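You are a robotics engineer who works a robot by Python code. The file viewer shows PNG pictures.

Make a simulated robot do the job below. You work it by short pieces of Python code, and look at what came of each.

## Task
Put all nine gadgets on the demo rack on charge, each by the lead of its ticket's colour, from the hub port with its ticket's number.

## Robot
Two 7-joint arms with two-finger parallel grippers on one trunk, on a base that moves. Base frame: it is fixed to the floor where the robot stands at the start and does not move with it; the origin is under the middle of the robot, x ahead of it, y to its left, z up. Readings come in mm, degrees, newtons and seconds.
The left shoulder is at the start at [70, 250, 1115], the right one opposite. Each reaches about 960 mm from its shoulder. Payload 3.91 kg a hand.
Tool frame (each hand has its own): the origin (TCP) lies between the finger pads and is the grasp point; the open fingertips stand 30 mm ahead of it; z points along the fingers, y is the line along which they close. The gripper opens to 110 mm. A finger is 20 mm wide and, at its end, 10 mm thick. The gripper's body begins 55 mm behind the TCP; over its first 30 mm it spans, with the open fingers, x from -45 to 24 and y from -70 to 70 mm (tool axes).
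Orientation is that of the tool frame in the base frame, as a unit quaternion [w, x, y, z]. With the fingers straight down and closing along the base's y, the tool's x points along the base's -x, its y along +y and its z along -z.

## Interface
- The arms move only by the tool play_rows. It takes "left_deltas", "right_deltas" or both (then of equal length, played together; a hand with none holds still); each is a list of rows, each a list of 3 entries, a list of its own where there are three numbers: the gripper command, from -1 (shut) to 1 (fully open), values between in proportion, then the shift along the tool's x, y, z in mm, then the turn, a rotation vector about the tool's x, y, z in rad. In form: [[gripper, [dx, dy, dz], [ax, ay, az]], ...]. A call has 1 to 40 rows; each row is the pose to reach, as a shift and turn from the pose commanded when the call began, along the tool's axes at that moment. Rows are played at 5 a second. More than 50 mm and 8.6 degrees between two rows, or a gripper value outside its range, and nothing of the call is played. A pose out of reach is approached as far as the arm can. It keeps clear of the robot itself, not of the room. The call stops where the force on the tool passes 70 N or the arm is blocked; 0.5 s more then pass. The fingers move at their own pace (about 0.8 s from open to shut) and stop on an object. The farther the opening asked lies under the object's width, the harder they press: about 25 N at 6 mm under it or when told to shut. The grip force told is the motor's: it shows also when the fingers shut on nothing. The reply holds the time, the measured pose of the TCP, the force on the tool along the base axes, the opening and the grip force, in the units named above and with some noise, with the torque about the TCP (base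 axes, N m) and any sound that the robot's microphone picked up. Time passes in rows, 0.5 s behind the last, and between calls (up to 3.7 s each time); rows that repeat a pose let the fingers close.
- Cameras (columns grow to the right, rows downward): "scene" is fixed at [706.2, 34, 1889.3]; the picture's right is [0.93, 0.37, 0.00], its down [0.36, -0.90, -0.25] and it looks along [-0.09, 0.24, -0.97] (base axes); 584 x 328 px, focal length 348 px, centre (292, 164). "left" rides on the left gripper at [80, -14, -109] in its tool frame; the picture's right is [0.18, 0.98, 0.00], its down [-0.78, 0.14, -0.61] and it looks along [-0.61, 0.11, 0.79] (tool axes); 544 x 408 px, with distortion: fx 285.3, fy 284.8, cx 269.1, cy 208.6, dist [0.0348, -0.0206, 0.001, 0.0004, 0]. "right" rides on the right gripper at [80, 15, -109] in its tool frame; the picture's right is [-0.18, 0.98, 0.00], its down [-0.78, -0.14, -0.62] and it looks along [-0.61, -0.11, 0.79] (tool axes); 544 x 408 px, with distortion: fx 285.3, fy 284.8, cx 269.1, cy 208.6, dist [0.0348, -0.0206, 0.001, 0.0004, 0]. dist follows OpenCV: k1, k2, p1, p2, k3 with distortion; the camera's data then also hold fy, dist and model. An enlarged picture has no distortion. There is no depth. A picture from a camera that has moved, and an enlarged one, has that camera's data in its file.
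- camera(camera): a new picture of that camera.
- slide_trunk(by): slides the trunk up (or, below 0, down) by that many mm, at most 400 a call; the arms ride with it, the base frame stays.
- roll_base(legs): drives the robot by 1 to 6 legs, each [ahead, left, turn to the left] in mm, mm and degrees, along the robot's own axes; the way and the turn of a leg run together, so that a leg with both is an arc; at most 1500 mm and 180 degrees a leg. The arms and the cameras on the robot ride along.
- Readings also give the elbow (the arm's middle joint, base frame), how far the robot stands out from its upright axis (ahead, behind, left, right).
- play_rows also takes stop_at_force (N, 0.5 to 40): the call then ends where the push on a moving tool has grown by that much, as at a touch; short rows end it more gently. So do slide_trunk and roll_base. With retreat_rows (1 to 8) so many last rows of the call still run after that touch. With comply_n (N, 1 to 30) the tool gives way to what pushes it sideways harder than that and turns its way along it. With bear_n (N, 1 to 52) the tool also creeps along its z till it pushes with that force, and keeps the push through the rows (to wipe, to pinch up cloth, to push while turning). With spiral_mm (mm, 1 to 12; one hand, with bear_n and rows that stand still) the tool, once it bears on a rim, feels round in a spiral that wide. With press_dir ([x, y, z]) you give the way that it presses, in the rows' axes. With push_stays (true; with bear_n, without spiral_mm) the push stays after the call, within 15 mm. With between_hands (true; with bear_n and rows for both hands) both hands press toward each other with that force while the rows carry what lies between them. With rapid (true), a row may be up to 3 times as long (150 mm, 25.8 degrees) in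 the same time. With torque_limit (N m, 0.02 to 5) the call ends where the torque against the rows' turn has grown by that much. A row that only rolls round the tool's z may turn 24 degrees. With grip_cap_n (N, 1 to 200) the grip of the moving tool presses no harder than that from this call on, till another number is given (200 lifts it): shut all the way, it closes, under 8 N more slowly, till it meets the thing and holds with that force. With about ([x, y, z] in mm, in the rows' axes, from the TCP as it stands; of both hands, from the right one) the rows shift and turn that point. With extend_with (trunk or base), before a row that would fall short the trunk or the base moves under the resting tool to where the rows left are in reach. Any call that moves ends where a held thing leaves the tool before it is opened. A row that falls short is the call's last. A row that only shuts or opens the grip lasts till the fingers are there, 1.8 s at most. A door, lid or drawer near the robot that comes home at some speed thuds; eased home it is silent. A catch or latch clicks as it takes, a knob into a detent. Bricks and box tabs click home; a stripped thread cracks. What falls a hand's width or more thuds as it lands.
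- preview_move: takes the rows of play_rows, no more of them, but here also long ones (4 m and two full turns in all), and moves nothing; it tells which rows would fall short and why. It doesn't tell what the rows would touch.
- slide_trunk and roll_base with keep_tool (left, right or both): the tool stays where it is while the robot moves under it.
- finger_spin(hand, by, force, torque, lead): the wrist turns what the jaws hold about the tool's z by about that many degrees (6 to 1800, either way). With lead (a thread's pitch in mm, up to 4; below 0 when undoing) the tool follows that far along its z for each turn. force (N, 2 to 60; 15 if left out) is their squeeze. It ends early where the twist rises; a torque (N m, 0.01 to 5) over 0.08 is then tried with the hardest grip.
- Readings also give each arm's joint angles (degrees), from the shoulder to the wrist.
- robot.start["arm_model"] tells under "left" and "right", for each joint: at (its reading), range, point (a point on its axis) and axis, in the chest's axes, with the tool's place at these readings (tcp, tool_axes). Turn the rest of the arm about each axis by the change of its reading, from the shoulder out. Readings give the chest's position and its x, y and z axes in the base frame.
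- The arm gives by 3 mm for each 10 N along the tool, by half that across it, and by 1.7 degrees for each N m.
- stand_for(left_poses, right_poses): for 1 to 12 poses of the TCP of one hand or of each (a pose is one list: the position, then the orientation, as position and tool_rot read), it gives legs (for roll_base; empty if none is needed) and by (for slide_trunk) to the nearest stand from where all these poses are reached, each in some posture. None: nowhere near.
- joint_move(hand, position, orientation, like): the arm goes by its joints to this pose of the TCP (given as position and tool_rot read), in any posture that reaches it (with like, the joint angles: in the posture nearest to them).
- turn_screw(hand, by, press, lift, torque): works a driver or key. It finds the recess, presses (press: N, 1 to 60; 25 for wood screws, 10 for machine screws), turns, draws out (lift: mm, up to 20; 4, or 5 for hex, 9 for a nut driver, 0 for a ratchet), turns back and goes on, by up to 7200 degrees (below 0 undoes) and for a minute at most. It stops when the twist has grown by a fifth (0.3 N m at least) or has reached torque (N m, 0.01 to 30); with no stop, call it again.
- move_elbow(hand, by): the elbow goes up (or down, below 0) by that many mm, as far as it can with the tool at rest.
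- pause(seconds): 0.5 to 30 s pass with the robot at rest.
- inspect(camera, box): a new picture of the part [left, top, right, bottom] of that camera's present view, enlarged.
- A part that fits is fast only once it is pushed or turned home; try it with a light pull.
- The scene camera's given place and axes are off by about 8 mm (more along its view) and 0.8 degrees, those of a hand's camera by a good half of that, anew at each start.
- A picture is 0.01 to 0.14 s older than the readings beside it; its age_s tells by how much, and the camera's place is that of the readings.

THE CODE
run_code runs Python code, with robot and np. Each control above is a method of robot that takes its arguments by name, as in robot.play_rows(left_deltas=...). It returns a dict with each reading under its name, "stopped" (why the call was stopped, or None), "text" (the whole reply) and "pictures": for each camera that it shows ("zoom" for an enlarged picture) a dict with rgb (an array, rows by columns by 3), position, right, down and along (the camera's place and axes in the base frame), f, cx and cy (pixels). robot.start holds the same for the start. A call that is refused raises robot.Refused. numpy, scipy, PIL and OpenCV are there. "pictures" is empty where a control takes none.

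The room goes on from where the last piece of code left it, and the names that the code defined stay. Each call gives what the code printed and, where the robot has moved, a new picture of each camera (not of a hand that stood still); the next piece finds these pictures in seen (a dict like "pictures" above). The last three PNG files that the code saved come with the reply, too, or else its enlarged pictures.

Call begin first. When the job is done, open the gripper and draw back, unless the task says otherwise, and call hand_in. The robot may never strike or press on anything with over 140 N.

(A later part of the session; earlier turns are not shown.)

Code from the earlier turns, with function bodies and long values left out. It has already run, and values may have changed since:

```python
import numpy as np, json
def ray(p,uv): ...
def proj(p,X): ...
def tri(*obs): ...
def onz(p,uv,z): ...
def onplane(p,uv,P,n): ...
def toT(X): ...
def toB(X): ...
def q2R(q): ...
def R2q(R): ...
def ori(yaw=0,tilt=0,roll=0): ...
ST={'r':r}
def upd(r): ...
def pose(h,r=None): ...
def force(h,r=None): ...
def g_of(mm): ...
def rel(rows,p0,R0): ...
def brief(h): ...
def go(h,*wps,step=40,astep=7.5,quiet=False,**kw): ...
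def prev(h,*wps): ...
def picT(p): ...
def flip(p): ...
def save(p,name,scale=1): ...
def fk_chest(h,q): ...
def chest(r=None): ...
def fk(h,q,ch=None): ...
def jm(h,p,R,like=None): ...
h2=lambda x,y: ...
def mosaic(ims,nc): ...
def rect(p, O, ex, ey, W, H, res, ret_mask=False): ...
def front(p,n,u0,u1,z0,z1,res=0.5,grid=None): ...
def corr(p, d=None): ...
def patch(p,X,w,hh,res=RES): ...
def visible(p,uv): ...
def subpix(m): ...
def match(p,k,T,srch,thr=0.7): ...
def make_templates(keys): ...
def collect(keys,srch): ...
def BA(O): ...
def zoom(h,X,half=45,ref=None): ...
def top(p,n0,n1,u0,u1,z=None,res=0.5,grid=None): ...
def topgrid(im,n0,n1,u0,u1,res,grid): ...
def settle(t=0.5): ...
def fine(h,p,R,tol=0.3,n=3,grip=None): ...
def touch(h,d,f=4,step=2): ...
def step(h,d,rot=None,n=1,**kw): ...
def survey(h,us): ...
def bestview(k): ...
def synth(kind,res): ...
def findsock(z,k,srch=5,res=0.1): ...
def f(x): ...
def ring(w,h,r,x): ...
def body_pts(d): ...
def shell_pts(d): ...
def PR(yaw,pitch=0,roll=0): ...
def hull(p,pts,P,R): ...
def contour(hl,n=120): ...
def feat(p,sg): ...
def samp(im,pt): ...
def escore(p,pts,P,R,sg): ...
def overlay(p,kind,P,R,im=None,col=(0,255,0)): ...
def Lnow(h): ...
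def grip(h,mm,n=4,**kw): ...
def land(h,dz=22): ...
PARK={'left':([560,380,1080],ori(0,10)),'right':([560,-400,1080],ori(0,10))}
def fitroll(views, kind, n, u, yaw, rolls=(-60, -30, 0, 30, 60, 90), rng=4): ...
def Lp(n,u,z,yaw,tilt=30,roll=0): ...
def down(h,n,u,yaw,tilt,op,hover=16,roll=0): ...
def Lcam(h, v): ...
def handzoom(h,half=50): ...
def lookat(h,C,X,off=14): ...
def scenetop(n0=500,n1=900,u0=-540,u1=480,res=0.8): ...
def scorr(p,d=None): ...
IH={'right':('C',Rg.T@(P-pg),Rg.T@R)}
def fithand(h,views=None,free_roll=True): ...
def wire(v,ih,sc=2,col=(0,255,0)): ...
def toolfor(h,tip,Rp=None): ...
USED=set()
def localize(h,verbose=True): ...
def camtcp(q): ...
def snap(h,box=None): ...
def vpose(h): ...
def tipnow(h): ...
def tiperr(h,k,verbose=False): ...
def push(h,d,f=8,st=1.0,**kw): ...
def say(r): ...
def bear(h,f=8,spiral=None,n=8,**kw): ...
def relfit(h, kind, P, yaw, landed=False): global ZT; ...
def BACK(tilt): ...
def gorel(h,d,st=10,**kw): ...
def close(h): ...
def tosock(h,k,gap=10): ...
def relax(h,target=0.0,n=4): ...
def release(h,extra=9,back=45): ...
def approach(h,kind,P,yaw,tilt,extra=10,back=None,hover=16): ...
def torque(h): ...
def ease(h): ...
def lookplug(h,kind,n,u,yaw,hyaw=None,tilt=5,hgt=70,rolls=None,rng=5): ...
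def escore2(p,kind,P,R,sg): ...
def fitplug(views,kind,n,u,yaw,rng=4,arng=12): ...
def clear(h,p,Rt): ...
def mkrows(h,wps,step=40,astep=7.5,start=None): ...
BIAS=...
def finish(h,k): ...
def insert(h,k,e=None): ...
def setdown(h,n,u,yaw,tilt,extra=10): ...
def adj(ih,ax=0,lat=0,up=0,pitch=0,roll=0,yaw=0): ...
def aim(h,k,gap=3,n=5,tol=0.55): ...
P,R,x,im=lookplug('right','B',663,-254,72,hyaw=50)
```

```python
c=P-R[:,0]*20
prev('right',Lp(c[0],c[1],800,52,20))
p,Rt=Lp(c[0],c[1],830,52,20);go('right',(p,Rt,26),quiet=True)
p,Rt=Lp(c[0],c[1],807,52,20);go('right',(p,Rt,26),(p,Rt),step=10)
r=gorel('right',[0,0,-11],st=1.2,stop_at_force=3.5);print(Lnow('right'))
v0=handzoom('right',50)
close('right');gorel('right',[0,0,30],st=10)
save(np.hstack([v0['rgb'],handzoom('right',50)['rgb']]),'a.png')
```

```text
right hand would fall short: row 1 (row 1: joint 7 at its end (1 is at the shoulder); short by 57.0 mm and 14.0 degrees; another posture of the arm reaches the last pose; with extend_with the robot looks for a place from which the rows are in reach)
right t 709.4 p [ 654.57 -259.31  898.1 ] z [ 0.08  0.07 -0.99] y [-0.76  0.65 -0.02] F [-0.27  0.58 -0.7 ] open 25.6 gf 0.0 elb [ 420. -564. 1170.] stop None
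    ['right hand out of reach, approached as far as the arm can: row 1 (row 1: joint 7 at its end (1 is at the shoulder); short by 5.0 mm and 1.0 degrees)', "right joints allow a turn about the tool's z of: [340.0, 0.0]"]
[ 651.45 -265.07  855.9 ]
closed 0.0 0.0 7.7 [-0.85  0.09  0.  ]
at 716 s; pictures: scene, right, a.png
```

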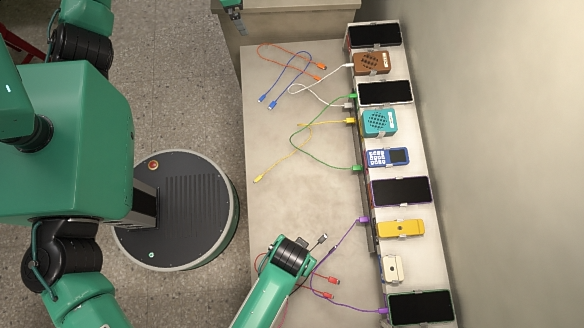

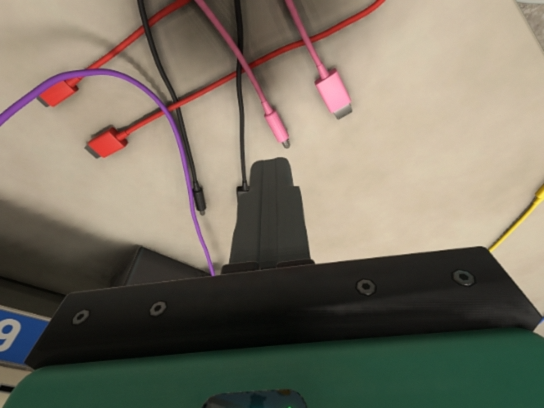

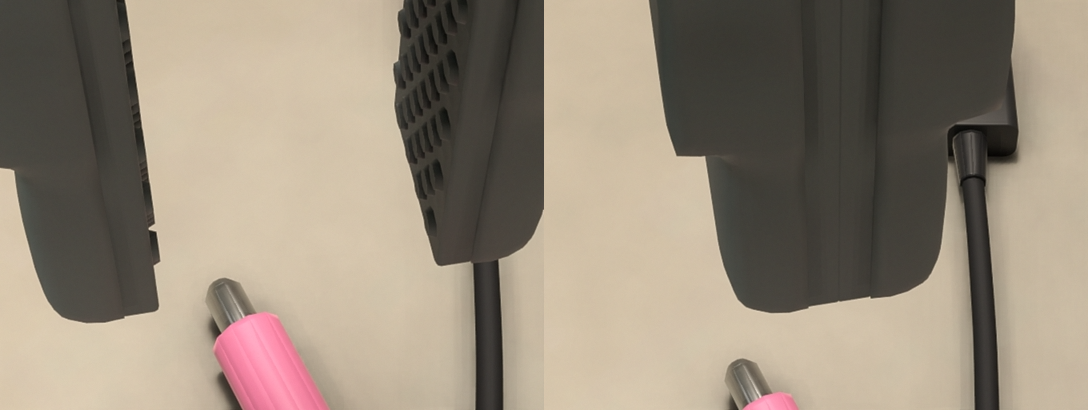

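```python
_go=go
def go(h,*a,**k):
    r=_go(h,*a,**k)
    if 'out of reach' in r['text'] or (r['stopped'] and 'stop_at_force' not in k):
        say(r);brief(h);raise RuntimeError('move fell short')
    return r
cc=P-R[:,0]*12
go('right',([cc[0],cc[1],930],ori(-30,0),24),([cc[0],cc[1],900],ori(-115,0)),([cc[0],cc[1],850],ori(-115,0)),([cc[0],cc[1],850],ori(-115,0)),quiet=True)
z=zoom('right',cc);P2,R2,x2=fitplug([z],'B',cc[0],cc[1],65,rng=3,arng=0);d=(P2-R2[:,0]*12-z['tcp'][0]);print(d)
step('right',[d[0],d[1],0],n=2);step('right',[0,0,-13],n=2)
r=gorel('right',[0,0,-11],st=1.2,stop_at_force=3.5);print(Lnow('right'))
v0=handzoom('right',50)
close('right');gorel('right',[0,0,30],st=10)
save(np.hstack([v0['rgb'],handzoom('right',50)['rgb']]),'a.png')
```

```text
[  2.95  -1.17 -43.13]
[ 669.85 -244.23  799.67]
closed 9.4 8.6 25.3 [-0.09  0.72  1.3 ]
at 731 s; pictures: scene, right, a.png
```

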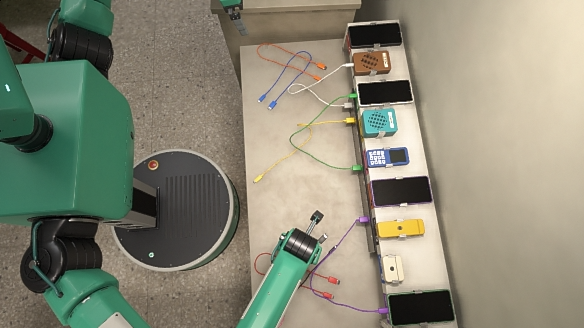

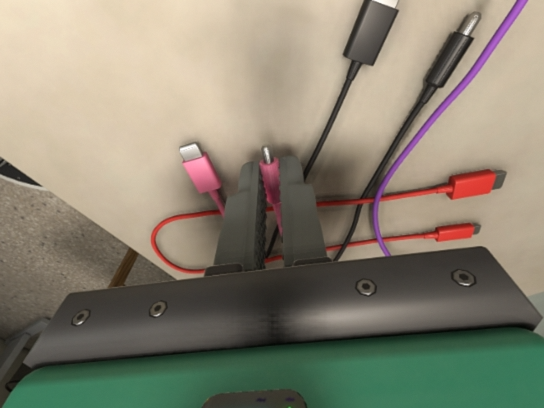

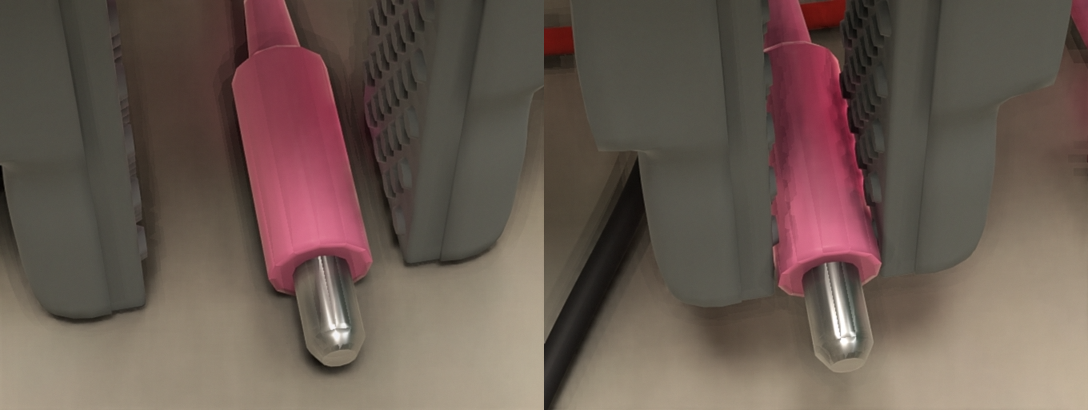

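```python
go('left',([560,100,1050],ori(-20,15)),([590,-20,1000],ori(-52,22),110),quiet=True)
ims=[]
for p in ([650,-340,1000],[630,-410,1130],[630,-420,1230],[630,-420,1290]):
    go('right',(p,ori(-115,0)),step=12,quiet=True);ims.append(snap('left',[224,168,544,408])['rgb'])
save(mosaic(ims,2),'a.png')
```

```text
at 748 s; pictures: scene, right, left, a.png
```

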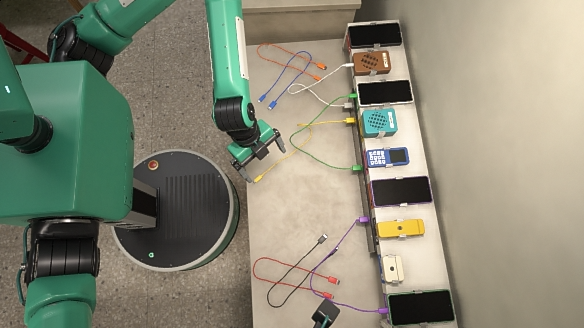

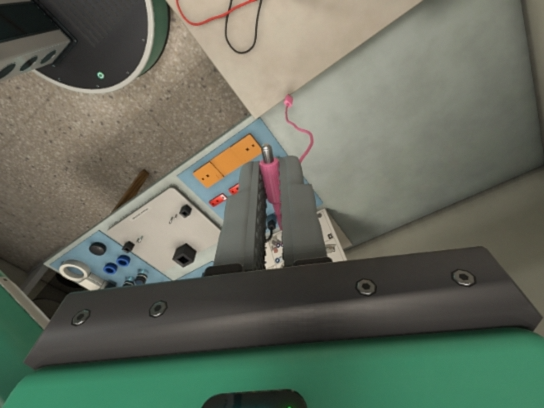

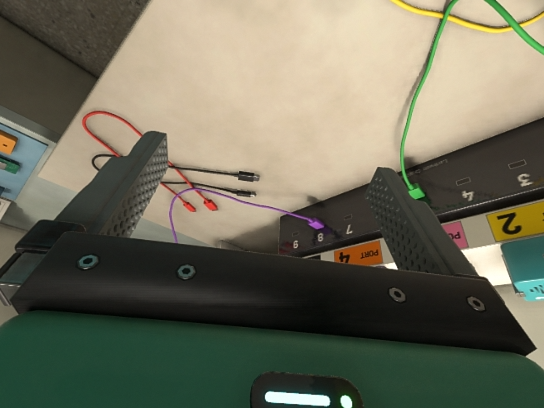

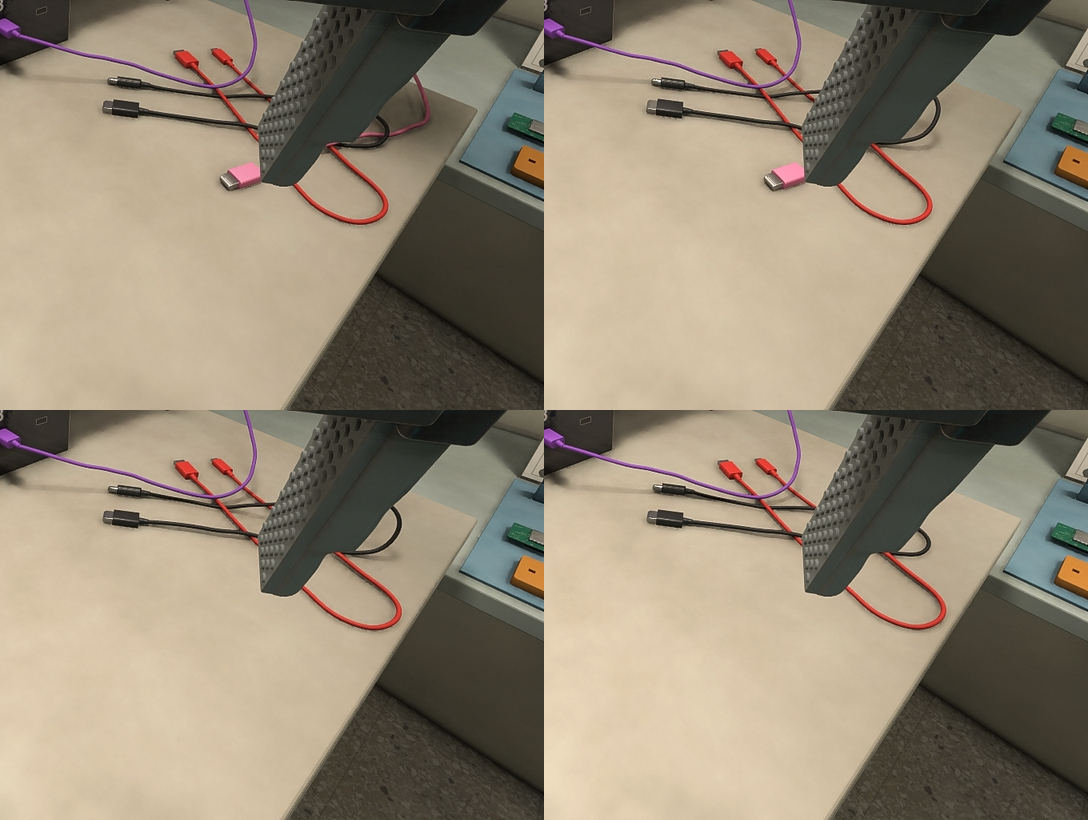

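```python
go('right',([650,-380,1350],ori(-115,0)),step=12,quiet=True)
go('left',([560,120,1060],ori(-20,15)),PARK['left'],quiet=True)
go('right',([775,-70,1350],ori(-115,0)),step=12,quiet=True);settle(3)
v=snap('right')
go('right',([770,-70,1275],ori(-115,0)),([700,-55,1225],ori(-110,0)),step=10,quiet=True)
save(scenetop(),'a.png');save(v,'b.png')
```

```text
at 769 s; pictures: scene, right, left, a.png, b.png
```

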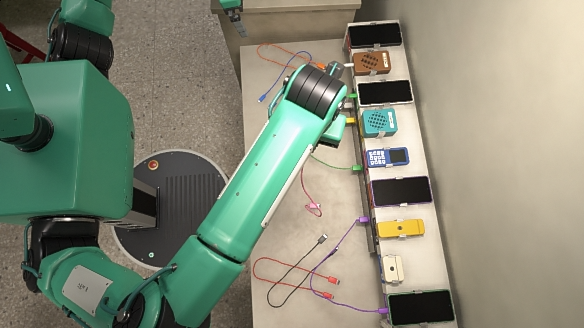

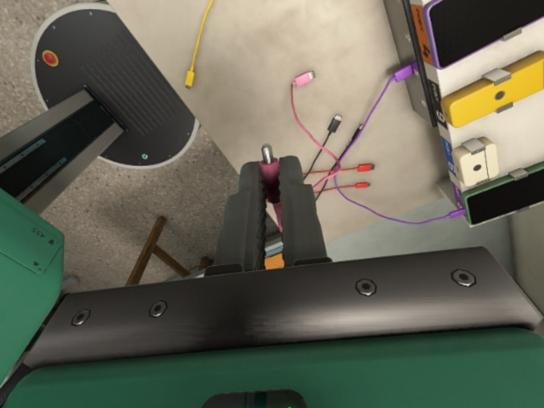

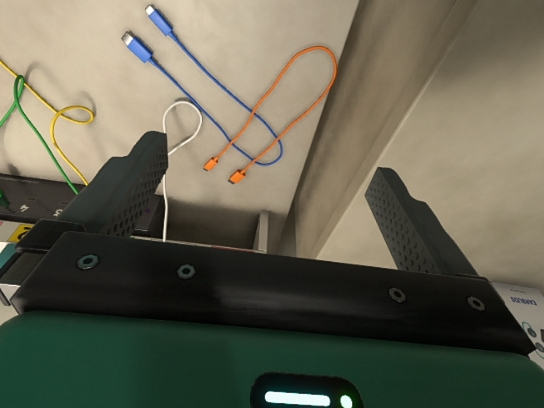

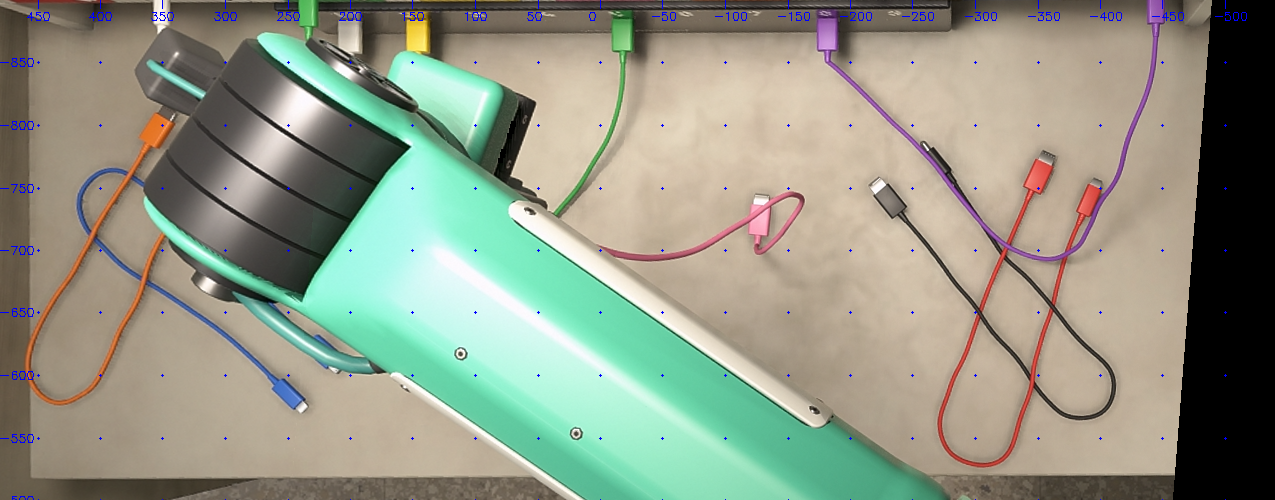

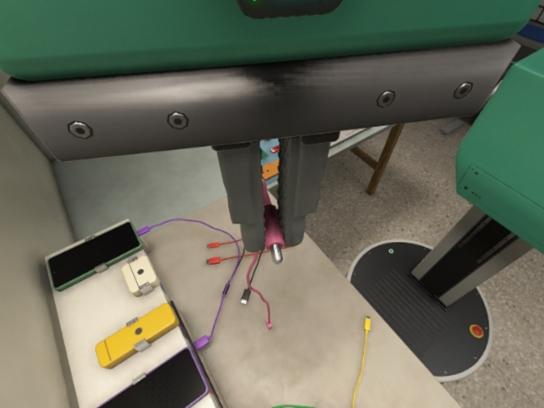

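```python
go('right',([630,60,1130],ori(-95,0)),([590,165,950],ori(-80,0)),([585,170,838],ori(-78,0)),step=14,quiet=True)
r=gorel('right',[0,0,-11],st=1.2,stop_at_force=3.5);print(Lnow('right'))
grip('right',22,n=4);gorel('right',[0,0,60],st=12)
go('right',([600,0,1020],ori(-40,5)),([500,-420,1080],ori(0,10),110),quiet=True)
save(scenetop(),'a.png')
```

```text
[584.04 181.52 800.57]
at 787 s; pictures: scene, right, a.png
```

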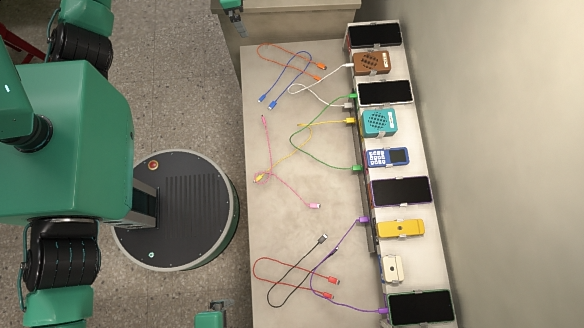

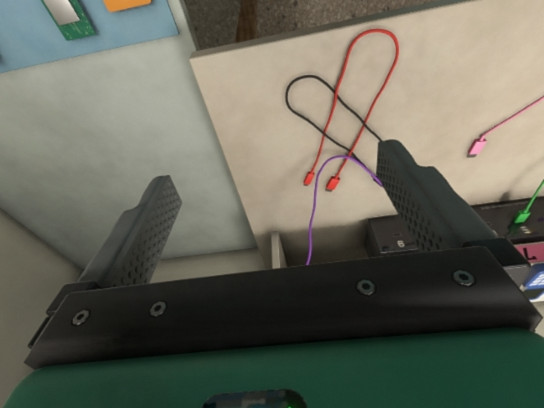

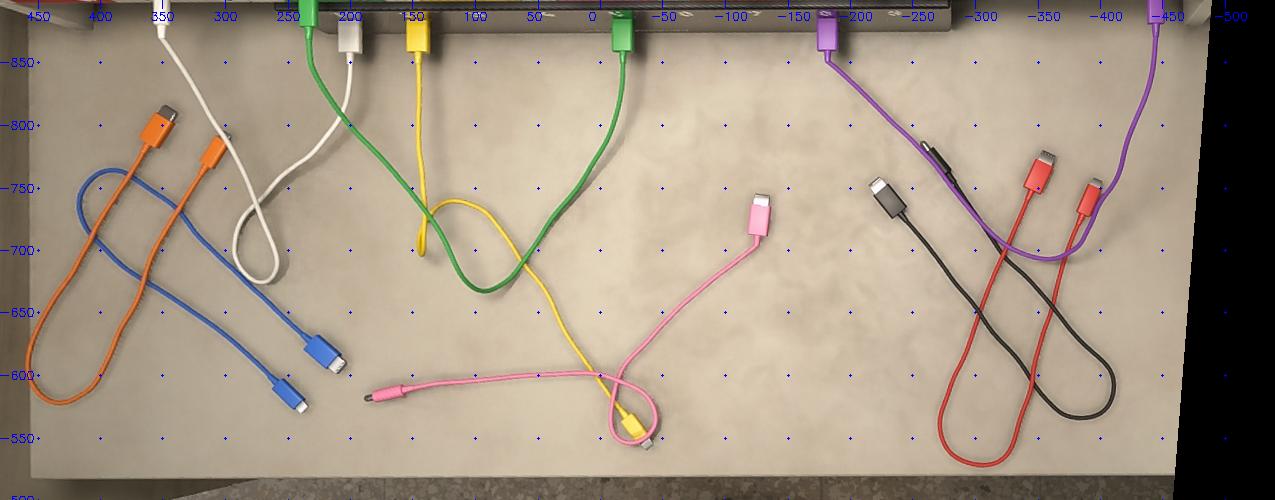

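```python
go('right',([680,-180,1000],ori(0,8)),quiet=True)
P,R,x,im=lookplug('right','A',727,-127,-6)
im2=approach('right','A',P,x[2],30)
close('right');gorel('right',[0,0,40],st=10)
save(np.hstack([im,im2]),'a.png');save(wire(handzoom('right',45),IH['right'],2),'b.png')
```

```text
fit [ 724.04 -124.87   -6.82]
hover [21.93  1.85 -0.17]
landed True [ 716.64 -124.16  801.02] L(cam) [ 718.22 -123.82  801.42] e [17.73  0.56 -0.42] want 19.6
closed 15.4 15.1 25.0 [-0.22 -0.22 -0.6 ]
at 800 s; pictures: scene, right, a.png, b.png
```

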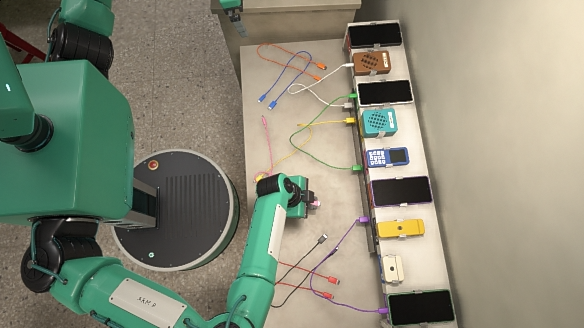

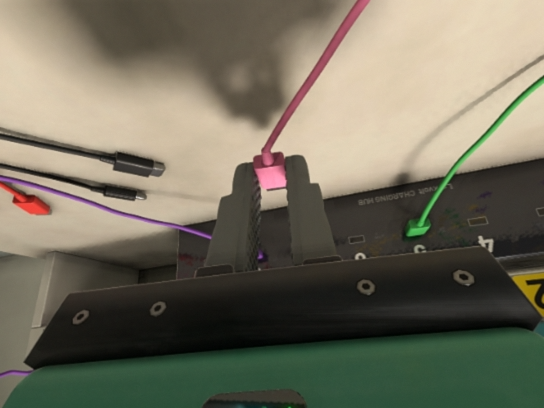

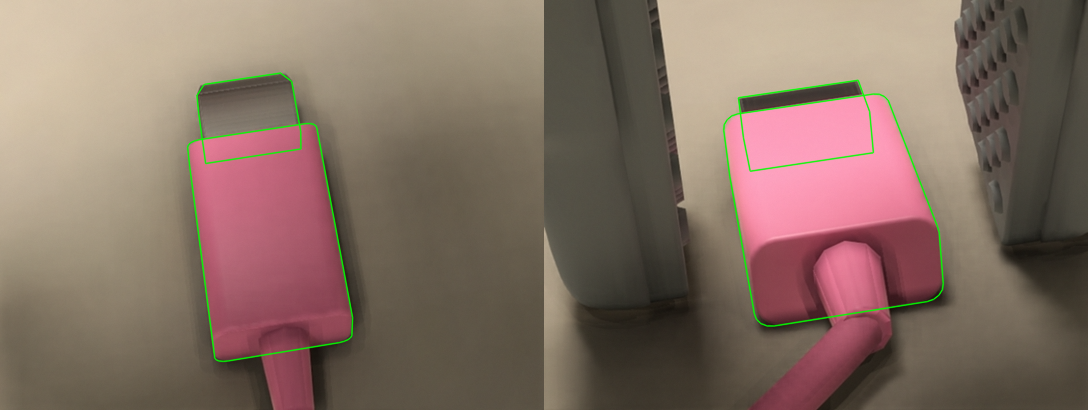

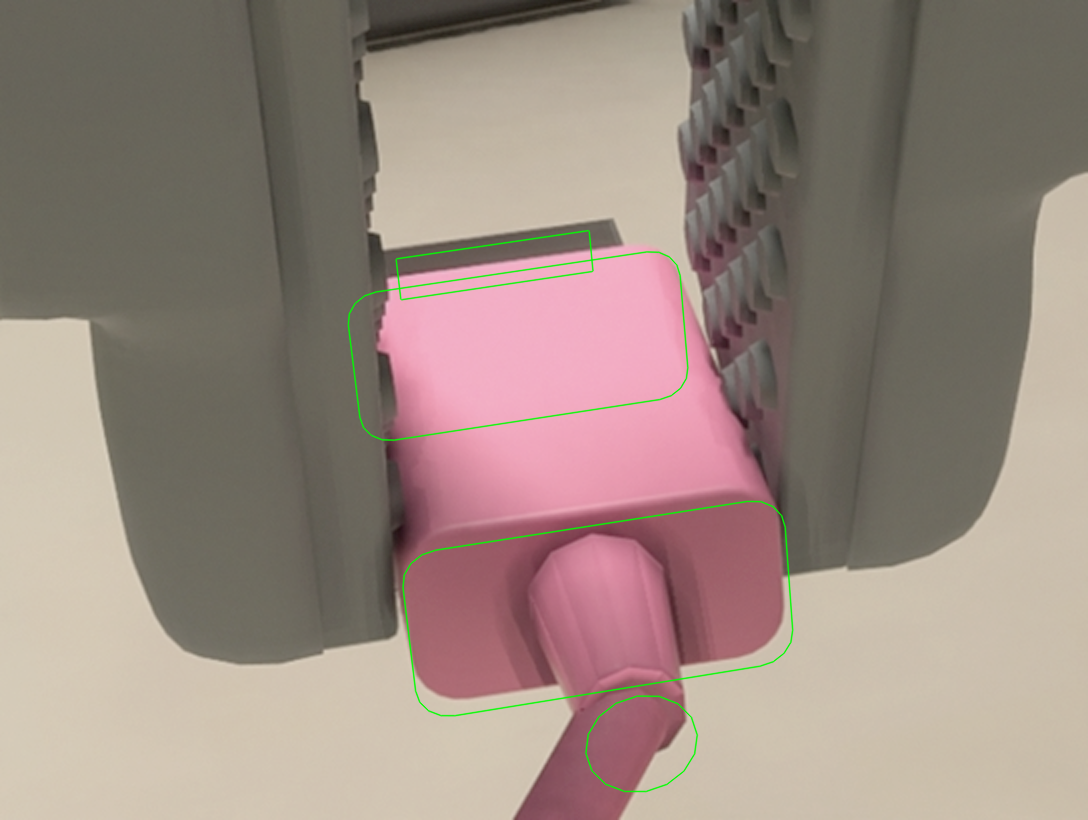

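```python
IH['right']=adj(IH['right'],ax=1.0,up=0.1)
go('right',Lp(770,-131,870,0),step=12,quiet=True)
tosock('right','hp7');e=aim('right','hp7')
im=finish('right','hp7');save(im,'a.png')
if 'hp7' in USED:
    go('right',([720,-160,1020],ori(0,15)),([500,-420,1080],ori(0,10),110),quiet=True)
    save(scenetop(),'b.png')
```

```text
aim err [-9.84  0.85 -0.05]
 aim err [-3.73 -0.86  1.02]
 aim err [-2.74 -0.89  1.03]
 aim err [-1.77  0.16  1.09]
 aim err [-3.99 -0.55  1.19]
   ["stopped in row 12 (right hand): the force on the tool changed by as much as was asked; the commanded pose now lies on the row's line, as far along as the tool got"]
  F [-0.63  0.31 -0.7 ] open 15.1
 after feed [ 2.42 -0.25  0.46] [-0.04 -0.31 -1.9 ]
   ['heard: snap']
  F [-15.88  -0.91  -2.  ] open 15.1
 after press [ 8.98 -0.01  0.42] snap True
  eased [-11.63  -1.35  -2.3 ]
DONE hp7
at 832 s; pictures: scene, right, a.png, b.png
```

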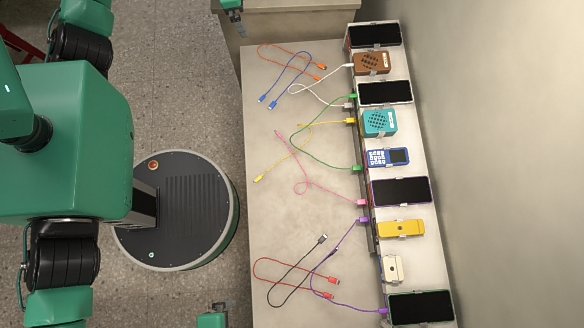

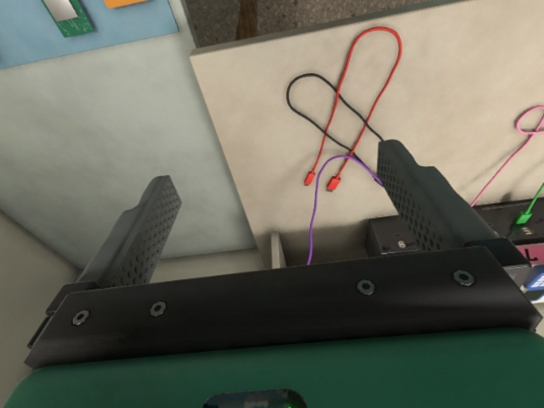

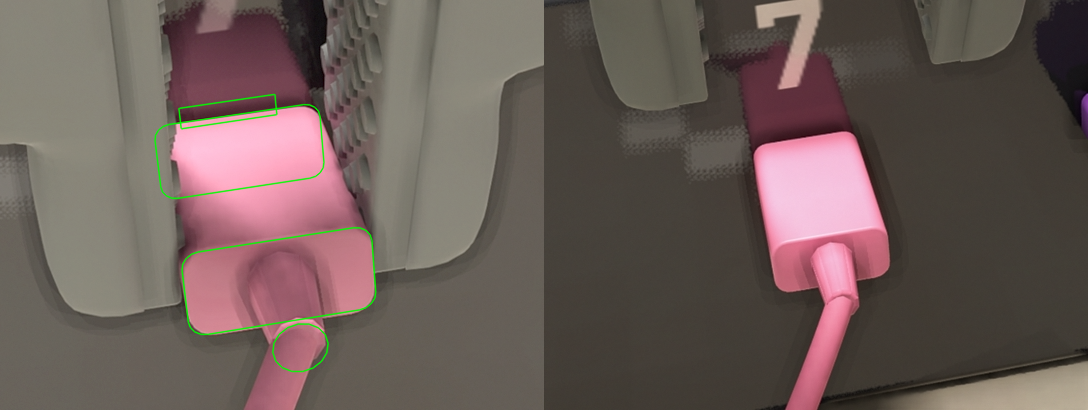

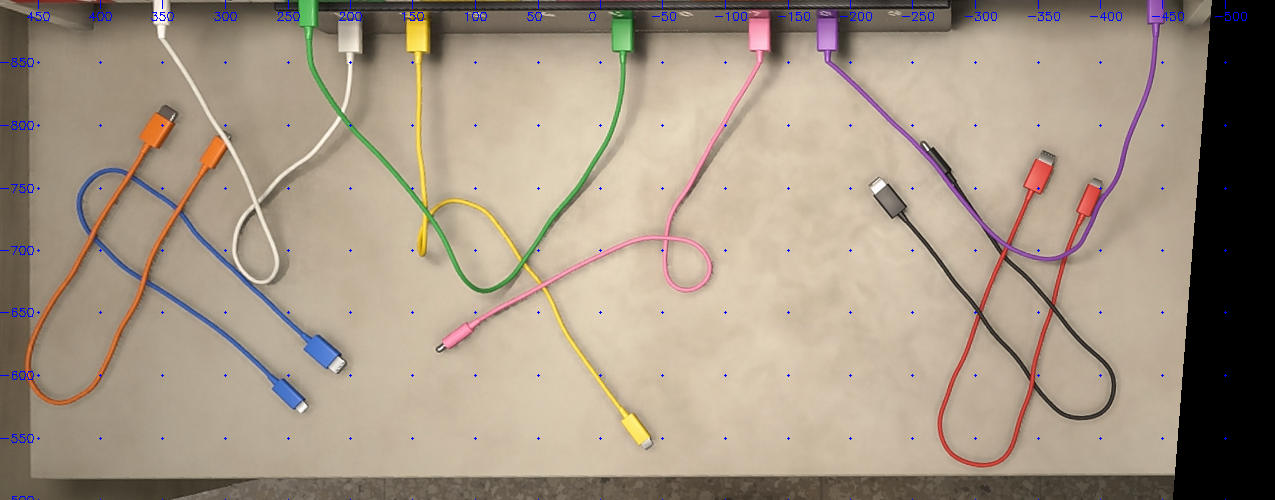

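```python
go('right',([680,-290,1020],ori(30,10)),quiet=True)
P,R,x,im=lookplug('right','A',739,-228,38,hyaw=32,tilt=10)
save(im,'a.png')
c=P-R[:,0]*19.6
prev('right',Lp(c[0],c[1],840,x[2],30),Lp(c[0],c[1],800,x[2],30),Lp(680,-300,1000,20,30),Lp(640,-340,1300,0,30))
```

```text
fit [ 737.16 -228.5    38.65]
every row is in reach
at 836 s; pictures: scene, right, a.png
```

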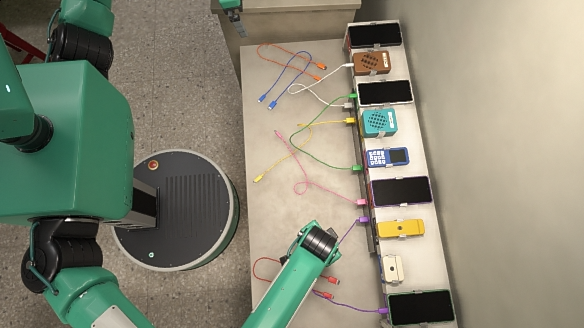

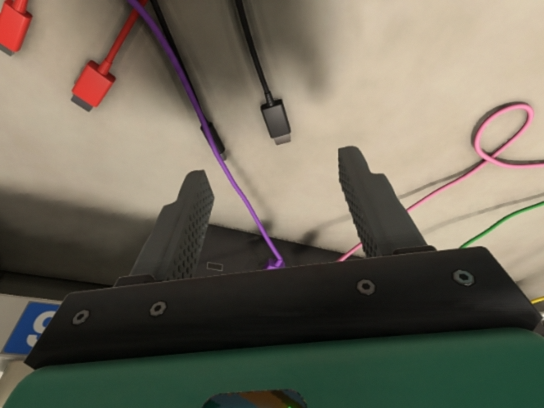

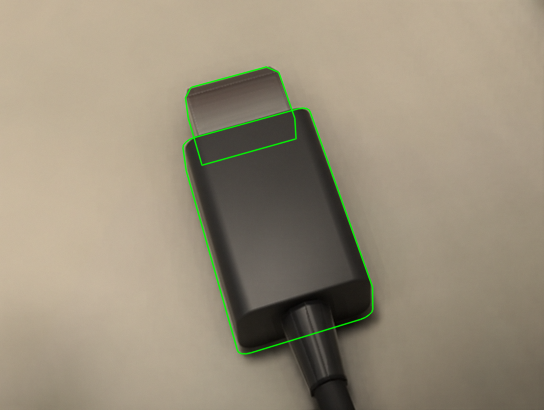

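```python
im2=approach('right','A',P,x[2],30,back=20.2)
close('right');gorel('right',[0,0,40],st=10)
save(np.hstack([im2,wire(handzoom('right',45),IH['right'],1)]),'b.png')
go('left',([560,100,1050],ori(-20,15)),([540,-40,1020],ori(-55,22),110),quiet=True)
ims=[]
for w in (Lp(700,-280,930,30),Lp(660,-320,1020,15),Lp(660,-330,1090,10),Lp(660,-330,1160,5)):
    go('right',w,step=10,quiet=True);ims.append(snap('left',[200,180,504,408])['rgb'])
save(mosaic(ims,2),'a.png')
```

```text
hover [15.95 -0.57 -0.78]
landed True [ 730.45 -233.82  800.13] L(cam) [ 727.65 -232.02  799.04] e [21.87 -2.46 -0.42] want 20.2
closed 15.7 14.8 24.4 [-0.63 -0.36  0.2 ]
at 860 s; pictures: scene, right, left, b.png, a.png
```

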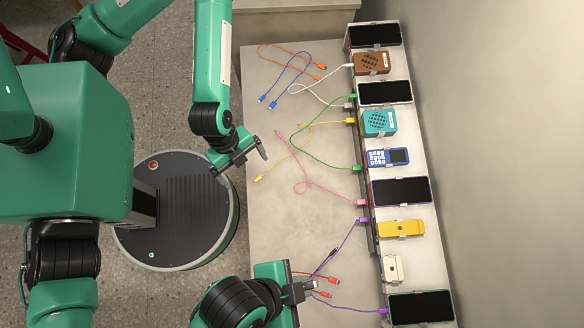

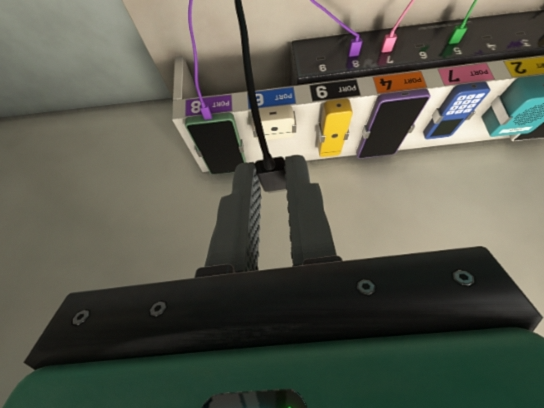

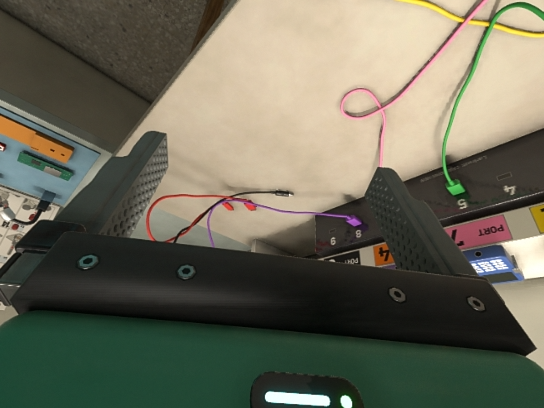

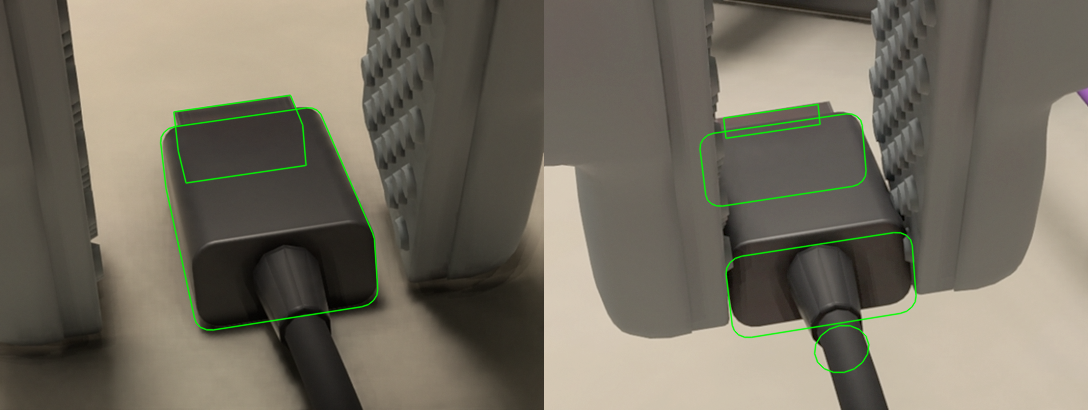

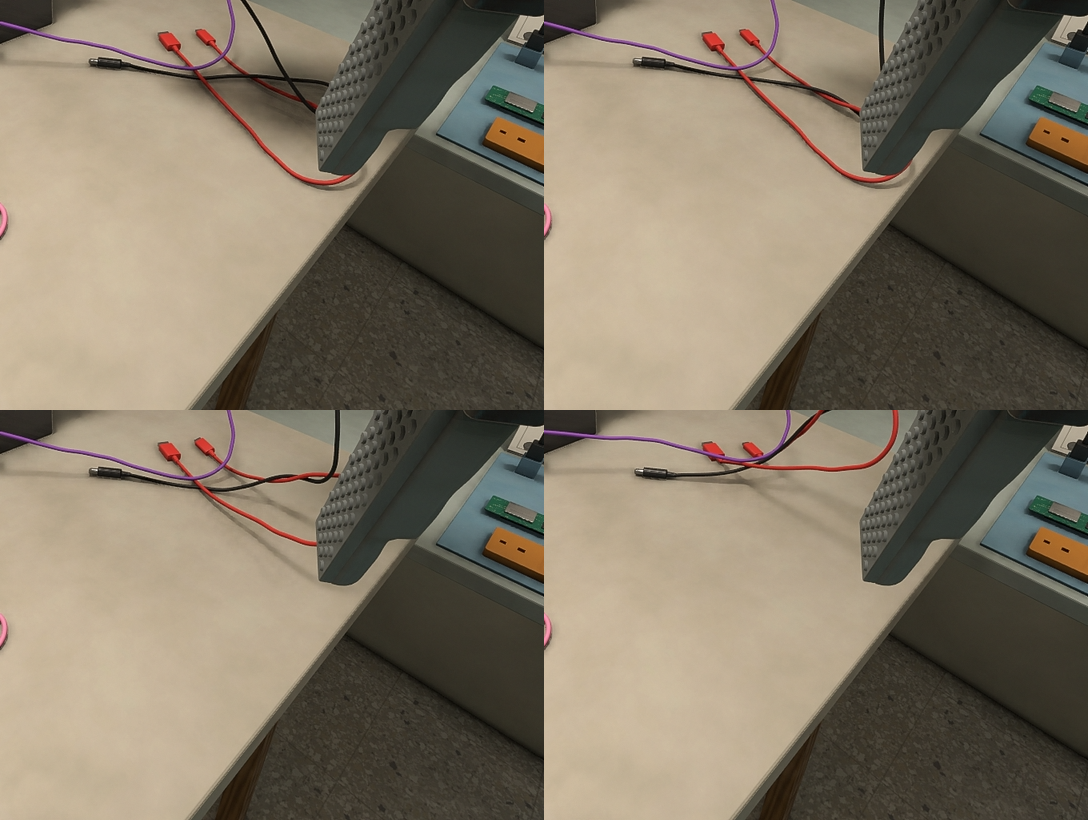

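```python
IH['right']=adj(IH['right'],up=0.6,pitch=-2)
go('right',Lp(665,-335,1080,5),Lp(690,-400,1020,-10),Lp(700,-440,1000,-20),step=10,quiet=True)
go('left',([560,-120,1020],ori(-45,5),110),quiet=True);settle()
a=snap('left');save(a,'a.png',2);save(top(a,500,820,-500,-180,res=0.35,grid=20),'b.png')
```

```text
at 867 s; pictures: scene, right, left, a.png, b.png
```

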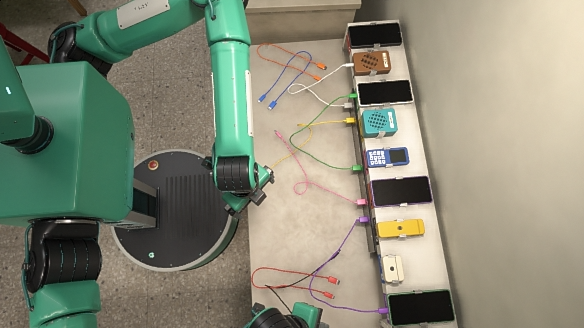

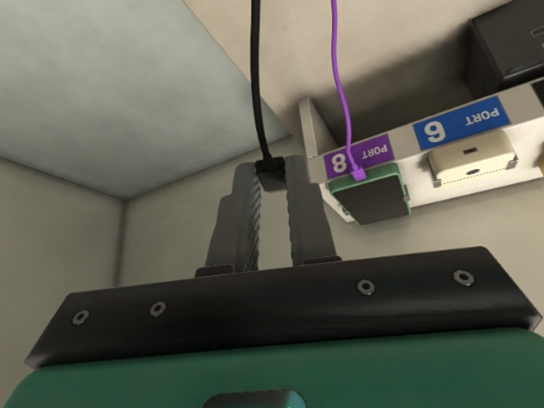

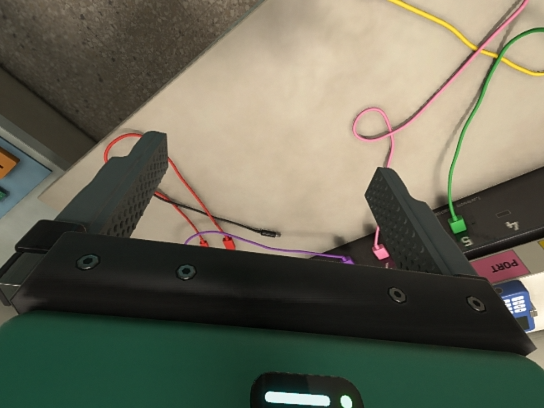

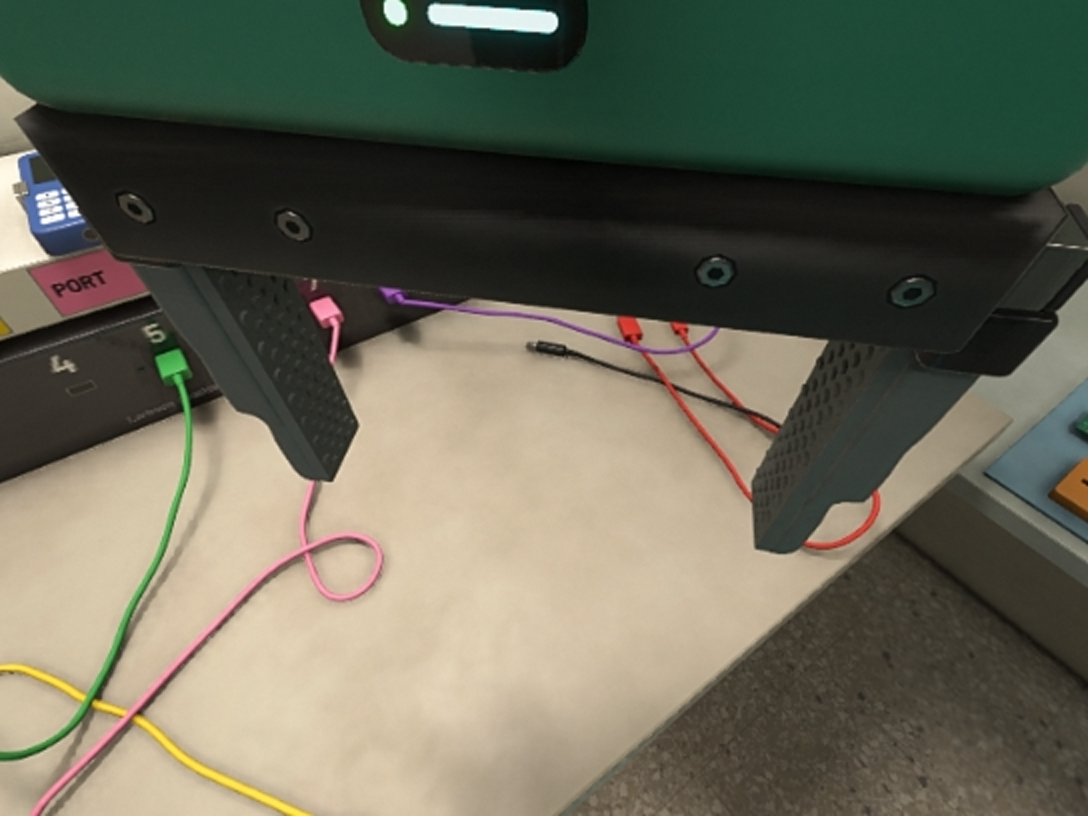

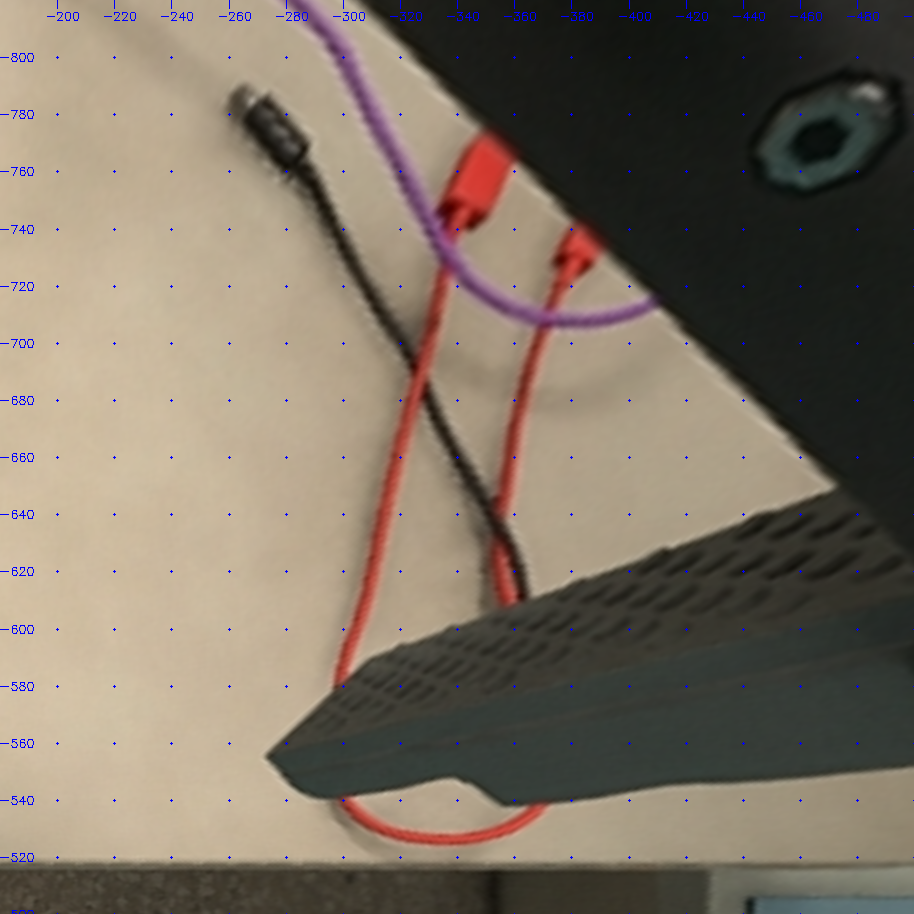

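```python
go('left',([560,100,1060],ori(-20,10)),PARK['left'],quiet=True)
go('right',Lp(700,-330,980,0),Lp(740,-270,930,0),Lp(790,-235,880,0),step=12,quiet=True)
tosock('right','hp9');e=aim('right','hp9')
save(wire(handzoom('right',45),IH['right'],2),'a.png')
```

```text
aim err [-10.15   1.22   0.15]
 aim err [-2.69  0.99  0.77]
 aim err [-2.92  0.57  0.91]
at 879 s; pictures: scene, right, left, a.png
```

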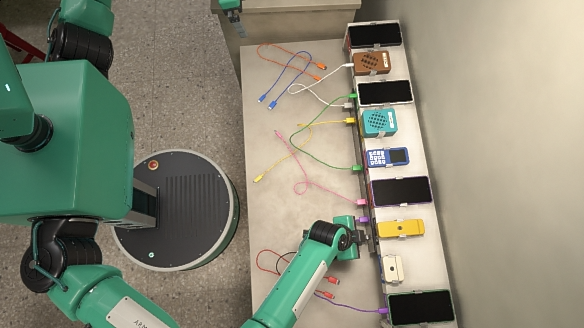

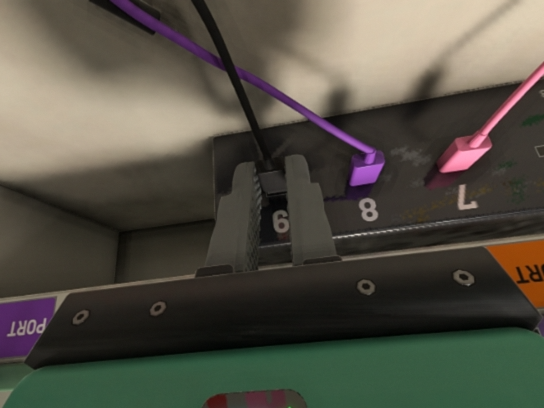

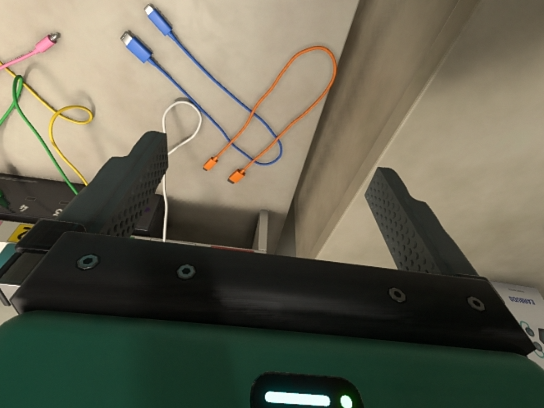

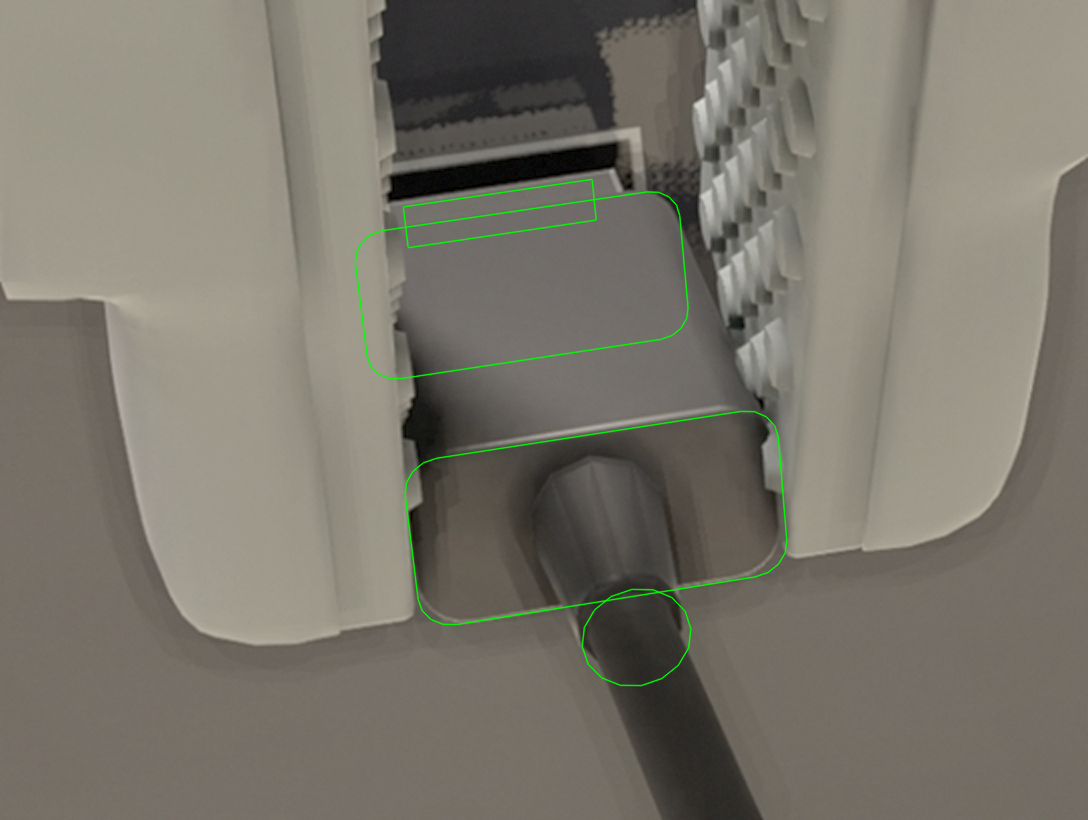

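```python
step('right',[0,-0.1,-0.4],n=2)
im=finish('right','hp9');save(im,'a.png')
if 'hp9' in USED:
    go('right',([740,-290,1000],ori(0,15)),([670,-340,960],ori(0,-10),110),quiet=True);settle()
    a=snap('right');save(top(a,520,820,-480,-200,res=0.3,grid=20),'b.png')
```

```text
["stopped in row 8 (right hand): the force on the tool changed by as much as was asked; the commanded pose now lies on the row's line, as far along as the tool got"]
  F [-0.22 -1.12 -1.1 ] open 14.8
 after feed [1.33 0.3  1.16] [-0.63  1.21 -1.4 ]
   ['heard: snap']
  F [-14.27   0.52   0.9 ] open 14.8
 after press [7.52 0.1  1.1 ] snap True
  F [-18.65  -0.42   1.4 ] open 14.8
 after press [7.56 0.11 1.02] snap True
at 888 s; pictures: scene, right, a.png
```

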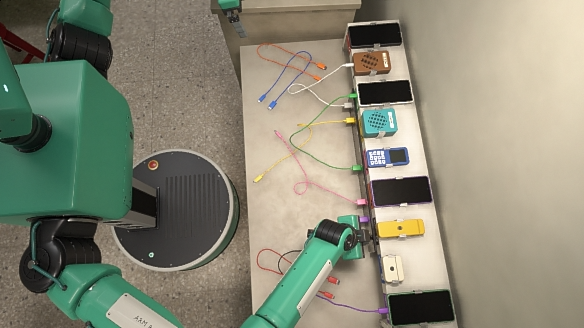

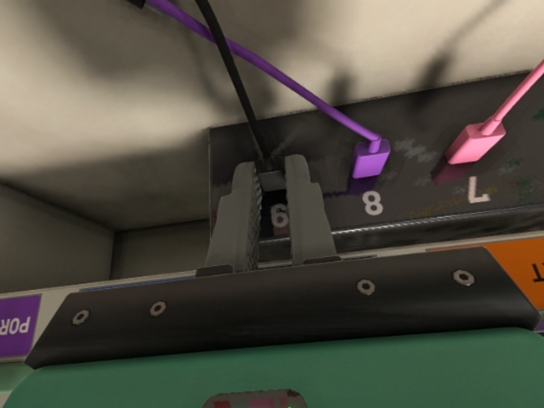

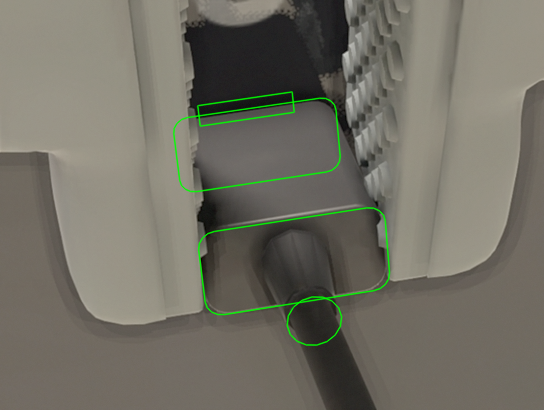

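```python
ease('right');release('right');USED.add('hp9')
go('right',([760,-270,960],ori(25,20),110),quiet=True);settle()
save(zoom('right',[865,-185,849],95),'a.png',2)
go('right',([720,-310,1000],ori(0,10)),([670,-340,970],ori(0,-10),110),quiet=True);settle()
a=snap('right');save(top(a,520,820,-480,-200,res=0.3,grid=20),'b.png')
```

```text
eased [-13.1   -0.51   2.1 ]
at 897 s; pictures: scene, right, a.png, b.png
```

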